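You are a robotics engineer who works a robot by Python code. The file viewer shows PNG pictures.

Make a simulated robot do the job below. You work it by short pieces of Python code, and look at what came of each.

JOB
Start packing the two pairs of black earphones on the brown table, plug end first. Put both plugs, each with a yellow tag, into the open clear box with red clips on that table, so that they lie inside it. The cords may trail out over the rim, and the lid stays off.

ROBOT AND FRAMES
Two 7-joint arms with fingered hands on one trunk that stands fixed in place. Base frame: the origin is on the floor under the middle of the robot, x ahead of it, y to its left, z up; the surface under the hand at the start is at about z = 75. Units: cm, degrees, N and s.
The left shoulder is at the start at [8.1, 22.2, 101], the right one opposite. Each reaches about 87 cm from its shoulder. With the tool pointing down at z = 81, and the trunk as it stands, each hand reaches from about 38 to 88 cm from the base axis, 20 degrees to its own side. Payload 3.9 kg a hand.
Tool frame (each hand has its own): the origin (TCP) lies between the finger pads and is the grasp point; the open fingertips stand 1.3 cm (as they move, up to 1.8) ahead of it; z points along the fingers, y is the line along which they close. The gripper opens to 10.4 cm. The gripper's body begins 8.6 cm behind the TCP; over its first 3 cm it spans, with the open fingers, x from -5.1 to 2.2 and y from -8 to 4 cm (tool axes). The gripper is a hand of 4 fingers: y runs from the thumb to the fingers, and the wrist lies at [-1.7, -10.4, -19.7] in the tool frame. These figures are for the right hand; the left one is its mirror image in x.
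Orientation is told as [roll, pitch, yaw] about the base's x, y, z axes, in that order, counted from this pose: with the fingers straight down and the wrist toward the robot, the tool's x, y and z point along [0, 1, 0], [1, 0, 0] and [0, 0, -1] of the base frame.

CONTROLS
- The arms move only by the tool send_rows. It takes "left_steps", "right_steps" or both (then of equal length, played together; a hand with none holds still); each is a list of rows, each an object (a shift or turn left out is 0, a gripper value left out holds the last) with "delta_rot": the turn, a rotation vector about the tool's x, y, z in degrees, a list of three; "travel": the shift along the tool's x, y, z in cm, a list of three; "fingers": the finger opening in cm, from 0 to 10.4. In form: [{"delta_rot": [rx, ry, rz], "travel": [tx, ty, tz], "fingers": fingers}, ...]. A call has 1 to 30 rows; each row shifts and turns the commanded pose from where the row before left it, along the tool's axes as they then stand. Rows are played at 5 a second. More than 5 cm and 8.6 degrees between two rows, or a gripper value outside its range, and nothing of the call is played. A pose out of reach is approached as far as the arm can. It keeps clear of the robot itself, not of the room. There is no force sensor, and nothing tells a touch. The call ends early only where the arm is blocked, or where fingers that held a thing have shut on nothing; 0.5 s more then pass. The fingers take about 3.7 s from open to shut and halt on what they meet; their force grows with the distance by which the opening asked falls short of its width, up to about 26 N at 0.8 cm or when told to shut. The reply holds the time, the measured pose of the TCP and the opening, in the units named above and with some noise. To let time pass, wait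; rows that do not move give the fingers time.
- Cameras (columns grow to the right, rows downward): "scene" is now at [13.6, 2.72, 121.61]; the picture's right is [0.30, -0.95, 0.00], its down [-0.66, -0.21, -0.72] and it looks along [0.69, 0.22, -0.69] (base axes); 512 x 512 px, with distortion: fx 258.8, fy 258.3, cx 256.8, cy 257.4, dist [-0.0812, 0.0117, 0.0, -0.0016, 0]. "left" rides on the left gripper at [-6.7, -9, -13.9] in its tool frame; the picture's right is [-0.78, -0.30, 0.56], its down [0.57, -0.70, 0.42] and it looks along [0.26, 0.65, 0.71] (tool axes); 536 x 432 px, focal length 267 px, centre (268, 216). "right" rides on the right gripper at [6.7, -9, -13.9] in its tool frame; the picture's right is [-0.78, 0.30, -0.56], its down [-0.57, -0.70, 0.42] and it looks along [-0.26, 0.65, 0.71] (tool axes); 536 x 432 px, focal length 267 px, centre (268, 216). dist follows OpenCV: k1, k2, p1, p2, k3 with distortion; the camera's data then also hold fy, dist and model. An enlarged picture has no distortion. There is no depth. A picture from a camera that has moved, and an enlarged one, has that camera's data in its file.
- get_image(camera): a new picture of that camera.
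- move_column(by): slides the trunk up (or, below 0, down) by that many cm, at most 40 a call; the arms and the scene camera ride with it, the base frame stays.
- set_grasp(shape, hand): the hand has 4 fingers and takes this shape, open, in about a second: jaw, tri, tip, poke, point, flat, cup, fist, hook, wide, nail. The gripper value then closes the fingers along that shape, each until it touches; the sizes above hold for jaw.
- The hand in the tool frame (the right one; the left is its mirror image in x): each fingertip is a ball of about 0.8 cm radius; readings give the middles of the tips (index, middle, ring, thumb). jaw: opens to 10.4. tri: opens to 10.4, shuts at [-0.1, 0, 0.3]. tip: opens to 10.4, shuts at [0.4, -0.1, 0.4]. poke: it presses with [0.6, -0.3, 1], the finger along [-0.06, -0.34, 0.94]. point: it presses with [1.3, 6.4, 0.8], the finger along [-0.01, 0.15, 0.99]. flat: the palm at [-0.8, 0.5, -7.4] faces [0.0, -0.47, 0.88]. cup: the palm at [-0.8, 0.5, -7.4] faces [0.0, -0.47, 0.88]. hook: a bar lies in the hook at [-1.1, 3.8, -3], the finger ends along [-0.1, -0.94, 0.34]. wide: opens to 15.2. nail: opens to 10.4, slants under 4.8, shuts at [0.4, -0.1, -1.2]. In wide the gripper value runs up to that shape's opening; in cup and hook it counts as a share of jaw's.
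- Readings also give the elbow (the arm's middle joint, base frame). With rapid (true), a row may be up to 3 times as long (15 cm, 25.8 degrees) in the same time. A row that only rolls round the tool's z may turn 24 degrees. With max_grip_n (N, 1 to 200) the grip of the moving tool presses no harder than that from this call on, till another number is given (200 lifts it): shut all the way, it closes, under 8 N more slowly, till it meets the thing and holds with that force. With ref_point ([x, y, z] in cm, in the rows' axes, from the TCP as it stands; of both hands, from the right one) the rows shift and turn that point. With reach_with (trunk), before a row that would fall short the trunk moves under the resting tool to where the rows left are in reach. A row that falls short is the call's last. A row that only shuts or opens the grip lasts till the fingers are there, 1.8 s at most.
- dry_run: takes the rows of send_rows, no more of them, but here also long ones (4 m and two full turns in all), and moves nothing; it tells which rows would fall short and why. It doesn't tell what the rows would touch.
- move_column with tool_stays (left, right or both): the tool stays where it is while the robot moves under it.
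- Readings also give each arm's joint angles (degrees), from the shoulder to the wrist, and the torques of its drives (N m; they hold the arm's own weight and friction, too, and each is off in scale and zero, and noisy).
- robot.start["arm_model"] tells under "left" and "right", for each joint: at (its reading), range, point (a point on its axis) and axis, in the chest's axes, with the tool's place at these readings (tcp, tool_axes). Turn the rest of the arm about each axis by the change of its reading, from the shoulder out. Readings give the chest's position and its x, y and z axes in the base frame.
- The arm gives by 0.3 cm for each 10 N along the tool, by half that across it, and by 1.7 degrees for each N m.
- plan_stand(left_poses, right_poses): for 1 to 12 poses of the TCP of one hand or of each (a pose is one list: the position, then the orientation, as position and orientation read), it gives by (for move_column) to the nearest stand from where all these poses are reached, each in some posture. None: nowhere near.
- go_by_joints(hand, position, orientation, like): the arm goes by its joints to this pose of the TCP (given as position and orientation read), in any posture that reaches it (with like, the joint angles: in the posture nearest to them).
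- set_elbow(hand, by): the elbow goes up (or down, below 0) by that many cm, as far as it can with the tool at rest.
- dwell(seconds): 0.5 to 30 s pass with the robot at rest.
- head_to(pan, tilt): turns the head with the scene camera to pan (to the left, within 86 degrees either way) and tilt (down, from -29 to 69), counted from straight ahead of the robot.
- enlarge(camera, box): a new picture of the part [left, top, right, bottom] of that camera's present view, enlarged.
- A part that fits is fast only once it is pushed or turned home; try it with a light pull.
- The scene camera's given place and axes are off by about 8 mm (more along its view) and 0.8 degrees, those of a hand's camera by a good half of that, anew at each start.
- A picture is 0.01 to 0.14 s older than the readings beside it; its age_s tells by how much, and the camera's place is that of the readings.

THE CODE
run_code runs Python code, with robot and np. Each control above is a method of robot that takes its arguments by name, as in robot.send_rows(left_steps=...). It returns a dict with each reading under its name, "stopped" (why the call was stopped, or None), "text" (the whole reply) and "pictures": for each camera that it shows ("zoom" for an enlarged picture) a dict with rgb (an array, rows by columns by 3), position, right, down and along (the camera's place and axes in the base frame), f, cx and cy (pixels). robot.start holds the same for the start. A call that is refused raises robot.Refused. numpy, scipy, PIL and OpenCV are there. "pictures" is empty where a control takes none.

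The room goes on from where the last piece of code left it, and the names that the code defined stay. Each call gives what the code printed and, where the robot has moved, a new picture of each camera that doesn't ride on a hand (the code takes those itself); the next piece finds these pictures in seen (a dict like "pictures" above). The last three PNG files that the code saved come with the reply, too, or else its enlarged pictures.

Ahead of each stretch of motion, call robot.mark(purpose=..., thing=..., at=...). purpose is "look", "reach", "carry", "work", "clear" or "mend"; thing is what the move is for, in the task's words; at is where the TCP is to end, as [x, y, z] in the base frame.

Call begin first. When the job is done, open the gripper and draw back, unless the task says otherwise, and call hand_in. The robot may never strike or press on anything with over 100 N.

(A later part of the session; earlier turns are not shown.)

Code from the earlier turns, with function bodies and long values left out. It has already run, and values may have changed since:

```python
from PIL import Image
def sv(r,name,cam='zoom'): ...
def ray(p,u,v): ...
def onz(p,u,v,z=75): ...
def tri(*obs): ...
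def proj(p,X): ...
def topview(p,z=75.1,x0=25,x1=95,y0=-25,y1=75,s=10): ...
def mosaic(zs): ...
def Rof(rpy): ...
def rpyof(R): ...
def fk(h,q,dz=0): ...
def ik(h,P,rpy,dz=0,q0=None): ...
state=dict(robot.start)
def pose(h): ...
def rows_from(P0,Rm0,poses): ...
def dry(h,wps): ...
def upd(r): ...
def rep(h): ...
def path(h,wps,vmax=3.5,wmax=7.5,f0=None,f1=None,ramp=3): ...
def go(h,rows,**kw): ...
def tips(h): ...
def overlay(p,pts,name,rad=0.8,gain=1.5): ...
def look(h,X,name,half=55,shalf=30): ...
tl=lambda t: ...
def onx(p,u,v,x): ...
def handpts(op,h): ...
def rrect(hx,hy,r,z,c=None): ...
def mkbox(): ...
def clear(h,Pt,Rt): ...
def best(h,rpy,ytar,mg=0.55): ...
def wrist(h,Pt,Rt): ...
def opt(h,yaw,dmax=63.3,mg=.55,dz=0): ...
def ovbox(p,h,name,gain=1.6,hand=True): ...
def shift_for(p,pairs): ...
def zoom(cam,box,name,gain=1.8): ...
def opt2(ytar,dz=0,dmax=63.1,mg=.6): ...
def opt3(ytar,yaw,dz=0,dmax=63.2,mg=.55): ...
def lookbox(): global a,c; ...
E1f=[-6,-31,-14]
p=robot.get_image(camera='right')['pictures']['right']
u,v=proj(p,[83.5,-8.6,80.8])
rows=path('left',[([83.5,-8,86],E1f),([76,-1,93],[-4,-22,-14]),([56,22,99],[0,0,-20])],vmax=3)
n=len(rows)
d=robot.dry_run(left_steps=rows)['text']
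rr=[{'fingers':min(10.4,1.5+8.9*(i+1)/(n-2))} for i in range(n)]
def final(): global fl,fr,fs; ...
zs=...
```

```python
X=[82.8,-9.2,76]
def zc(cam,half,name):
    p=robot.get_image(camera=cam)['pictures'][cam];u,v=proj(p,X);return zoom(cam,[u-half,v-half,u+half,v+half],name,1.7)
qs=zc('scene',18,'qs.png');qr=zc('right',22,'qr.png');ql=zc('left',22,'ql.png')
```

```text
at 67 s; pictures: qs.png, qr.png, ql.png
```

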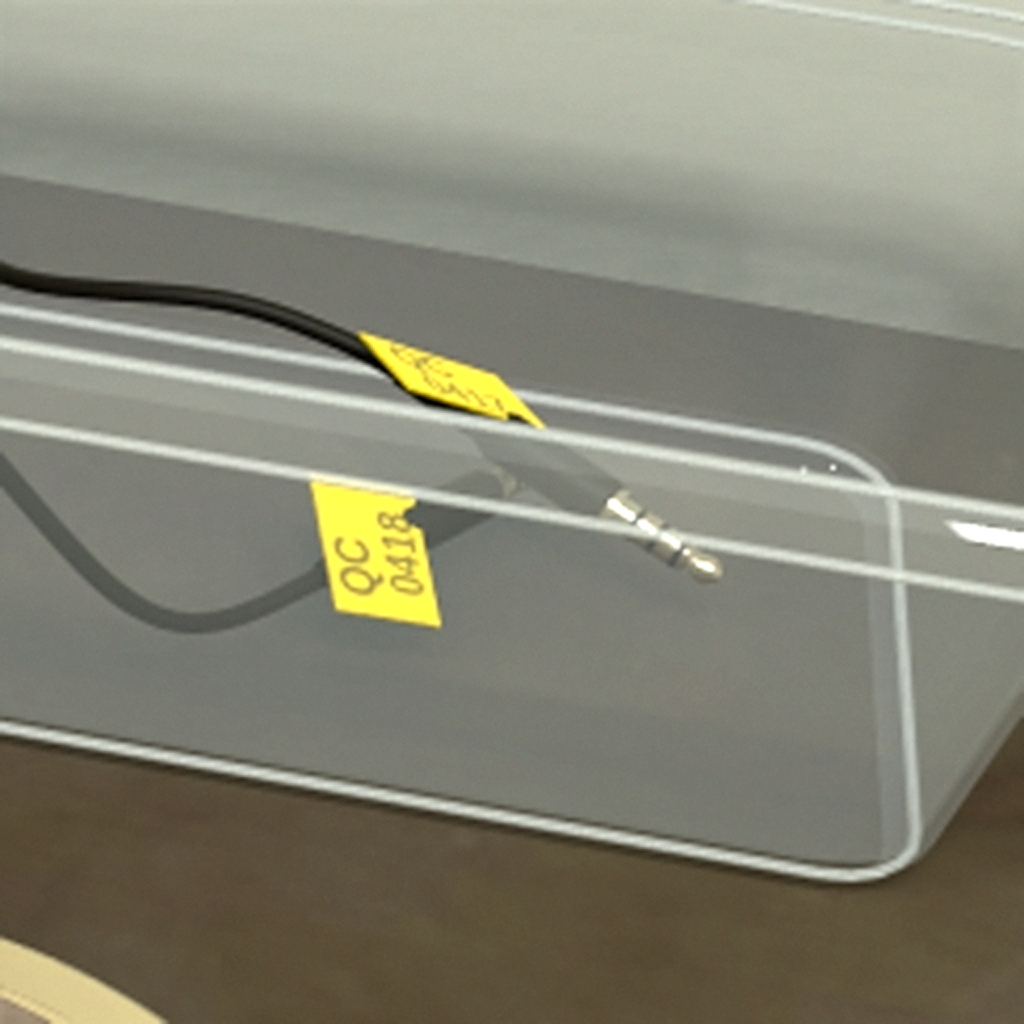

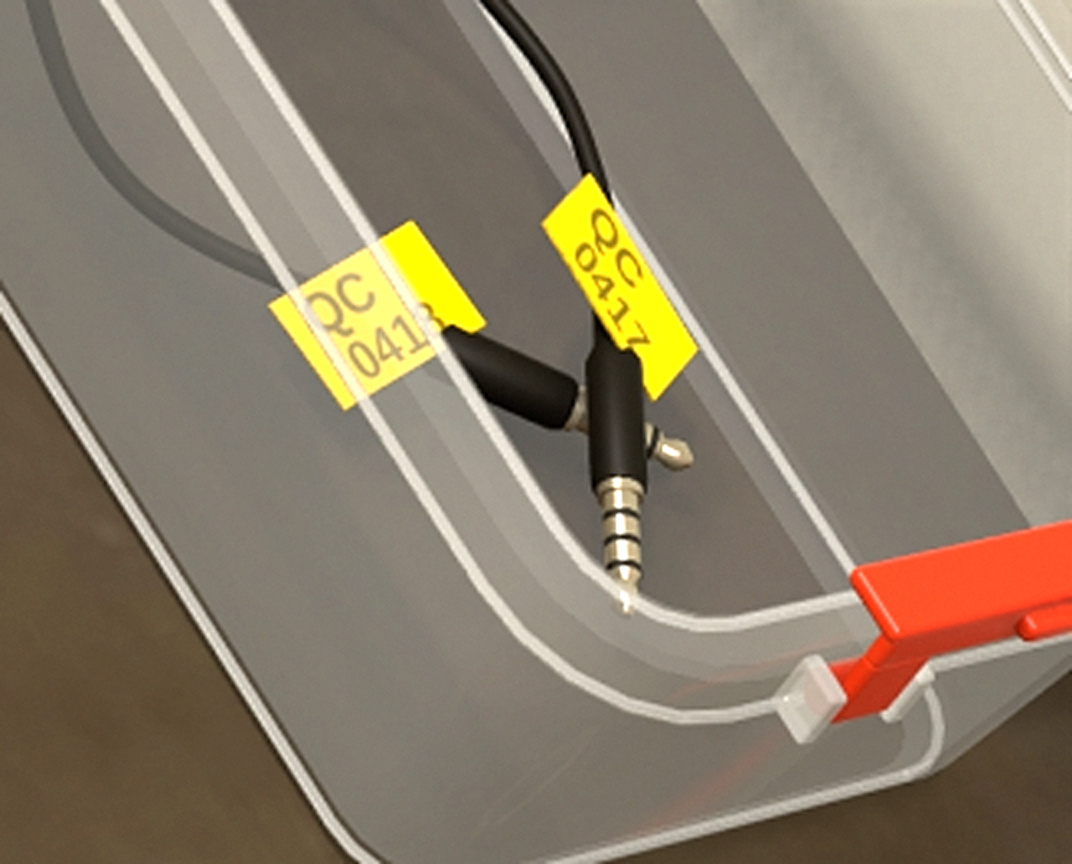

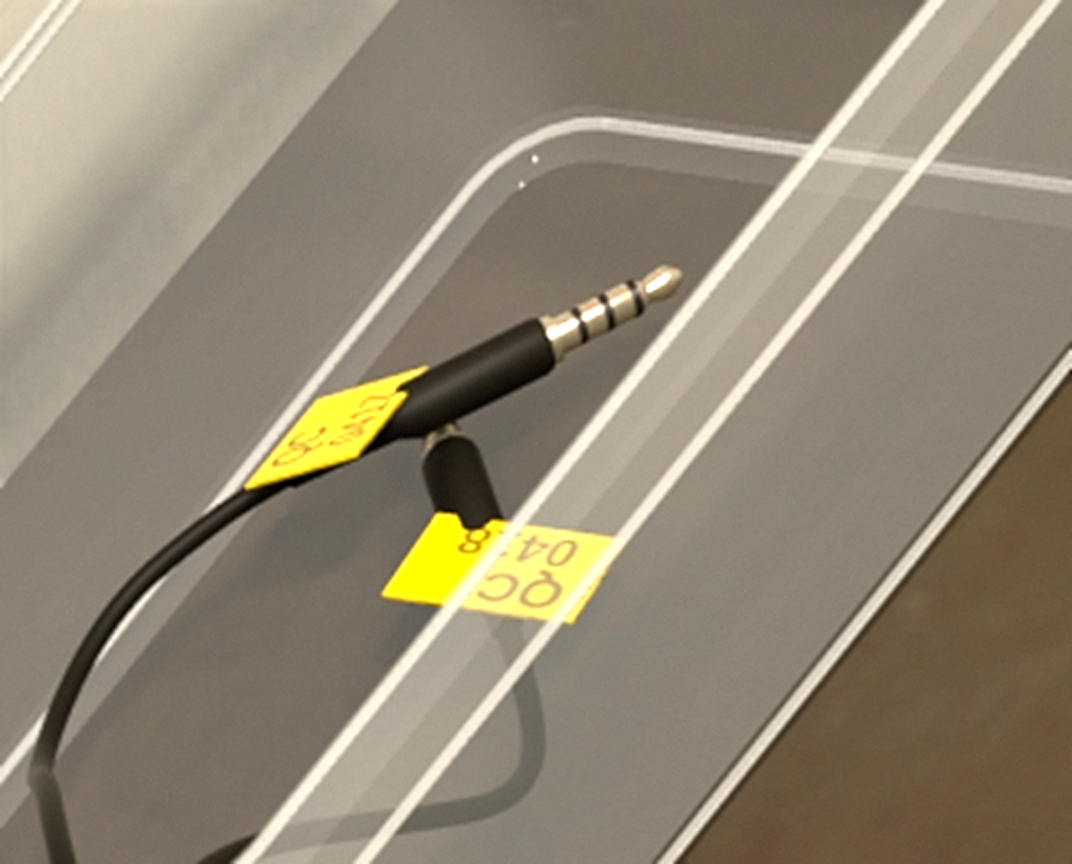

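```python
def t3(s,r,l): return tri((qs,s[0]/2,s[1]/2),(qr,r[0]/2,r[1]/2),(ql,l[0]/2,l[1]/2))
A_t=t3((722,578),(627,615),(683,272));A_n=t3((612,500),(619,480),(548,342))
B_n=t3((500,486),(572,405),(443,437));B_tag=t3((441,627),(346,409),(623,539));B_tag2=t3((311,481),(413,221),(383,596))
print(A_t,A_n,B_n,B_tag,B_tag2,sep='\n')
B_t=onz(qr,693/2,459/2,B_n[0][2]);print('B tip',B_t,onz(qr,572/2,405/2,B_n[0][2]))
da=A_n[0]-A_t[0];da/=np.linalg.norm(da);db=B_t-B_n[0];db/=np.linalg.norm(db)
nn=np.cross(da,db);nn/=np.linalg.norm(nn);print('axis distance',(A_n[0]-B_n[0])@nn, np.linalg.lstsq(np.c_[da,-db],B_n[0]-A_n[0],rcond=None)[0],da)
```

```text
(array([ 82.59, -11.2 ,  76.09]), [0.03, 0.11, 0.14])
(array([83.15, -9.94, 76.44]), [0.01, 0.11, 0.1])
(array([83.57, -8.83, 76.15]), [0.04, 0.19, 0.23])
(array([81.06, -8.33, 75.89]), [0.04, 0.14, 0.18])
(array([82.59, -6.77, 76.47]), [0.06, 0.11, 0.16])
B tip [84.37 -9.72 76.15] [83.29 -8.9  76.15]
axis distance -0.5599150246464287 [1.03 0.13] [0.39 0.89 0.24]
at 67 s; pictures: none, as the robot has not moved
```

Request:
hand_in()

```text
Handed in.
```

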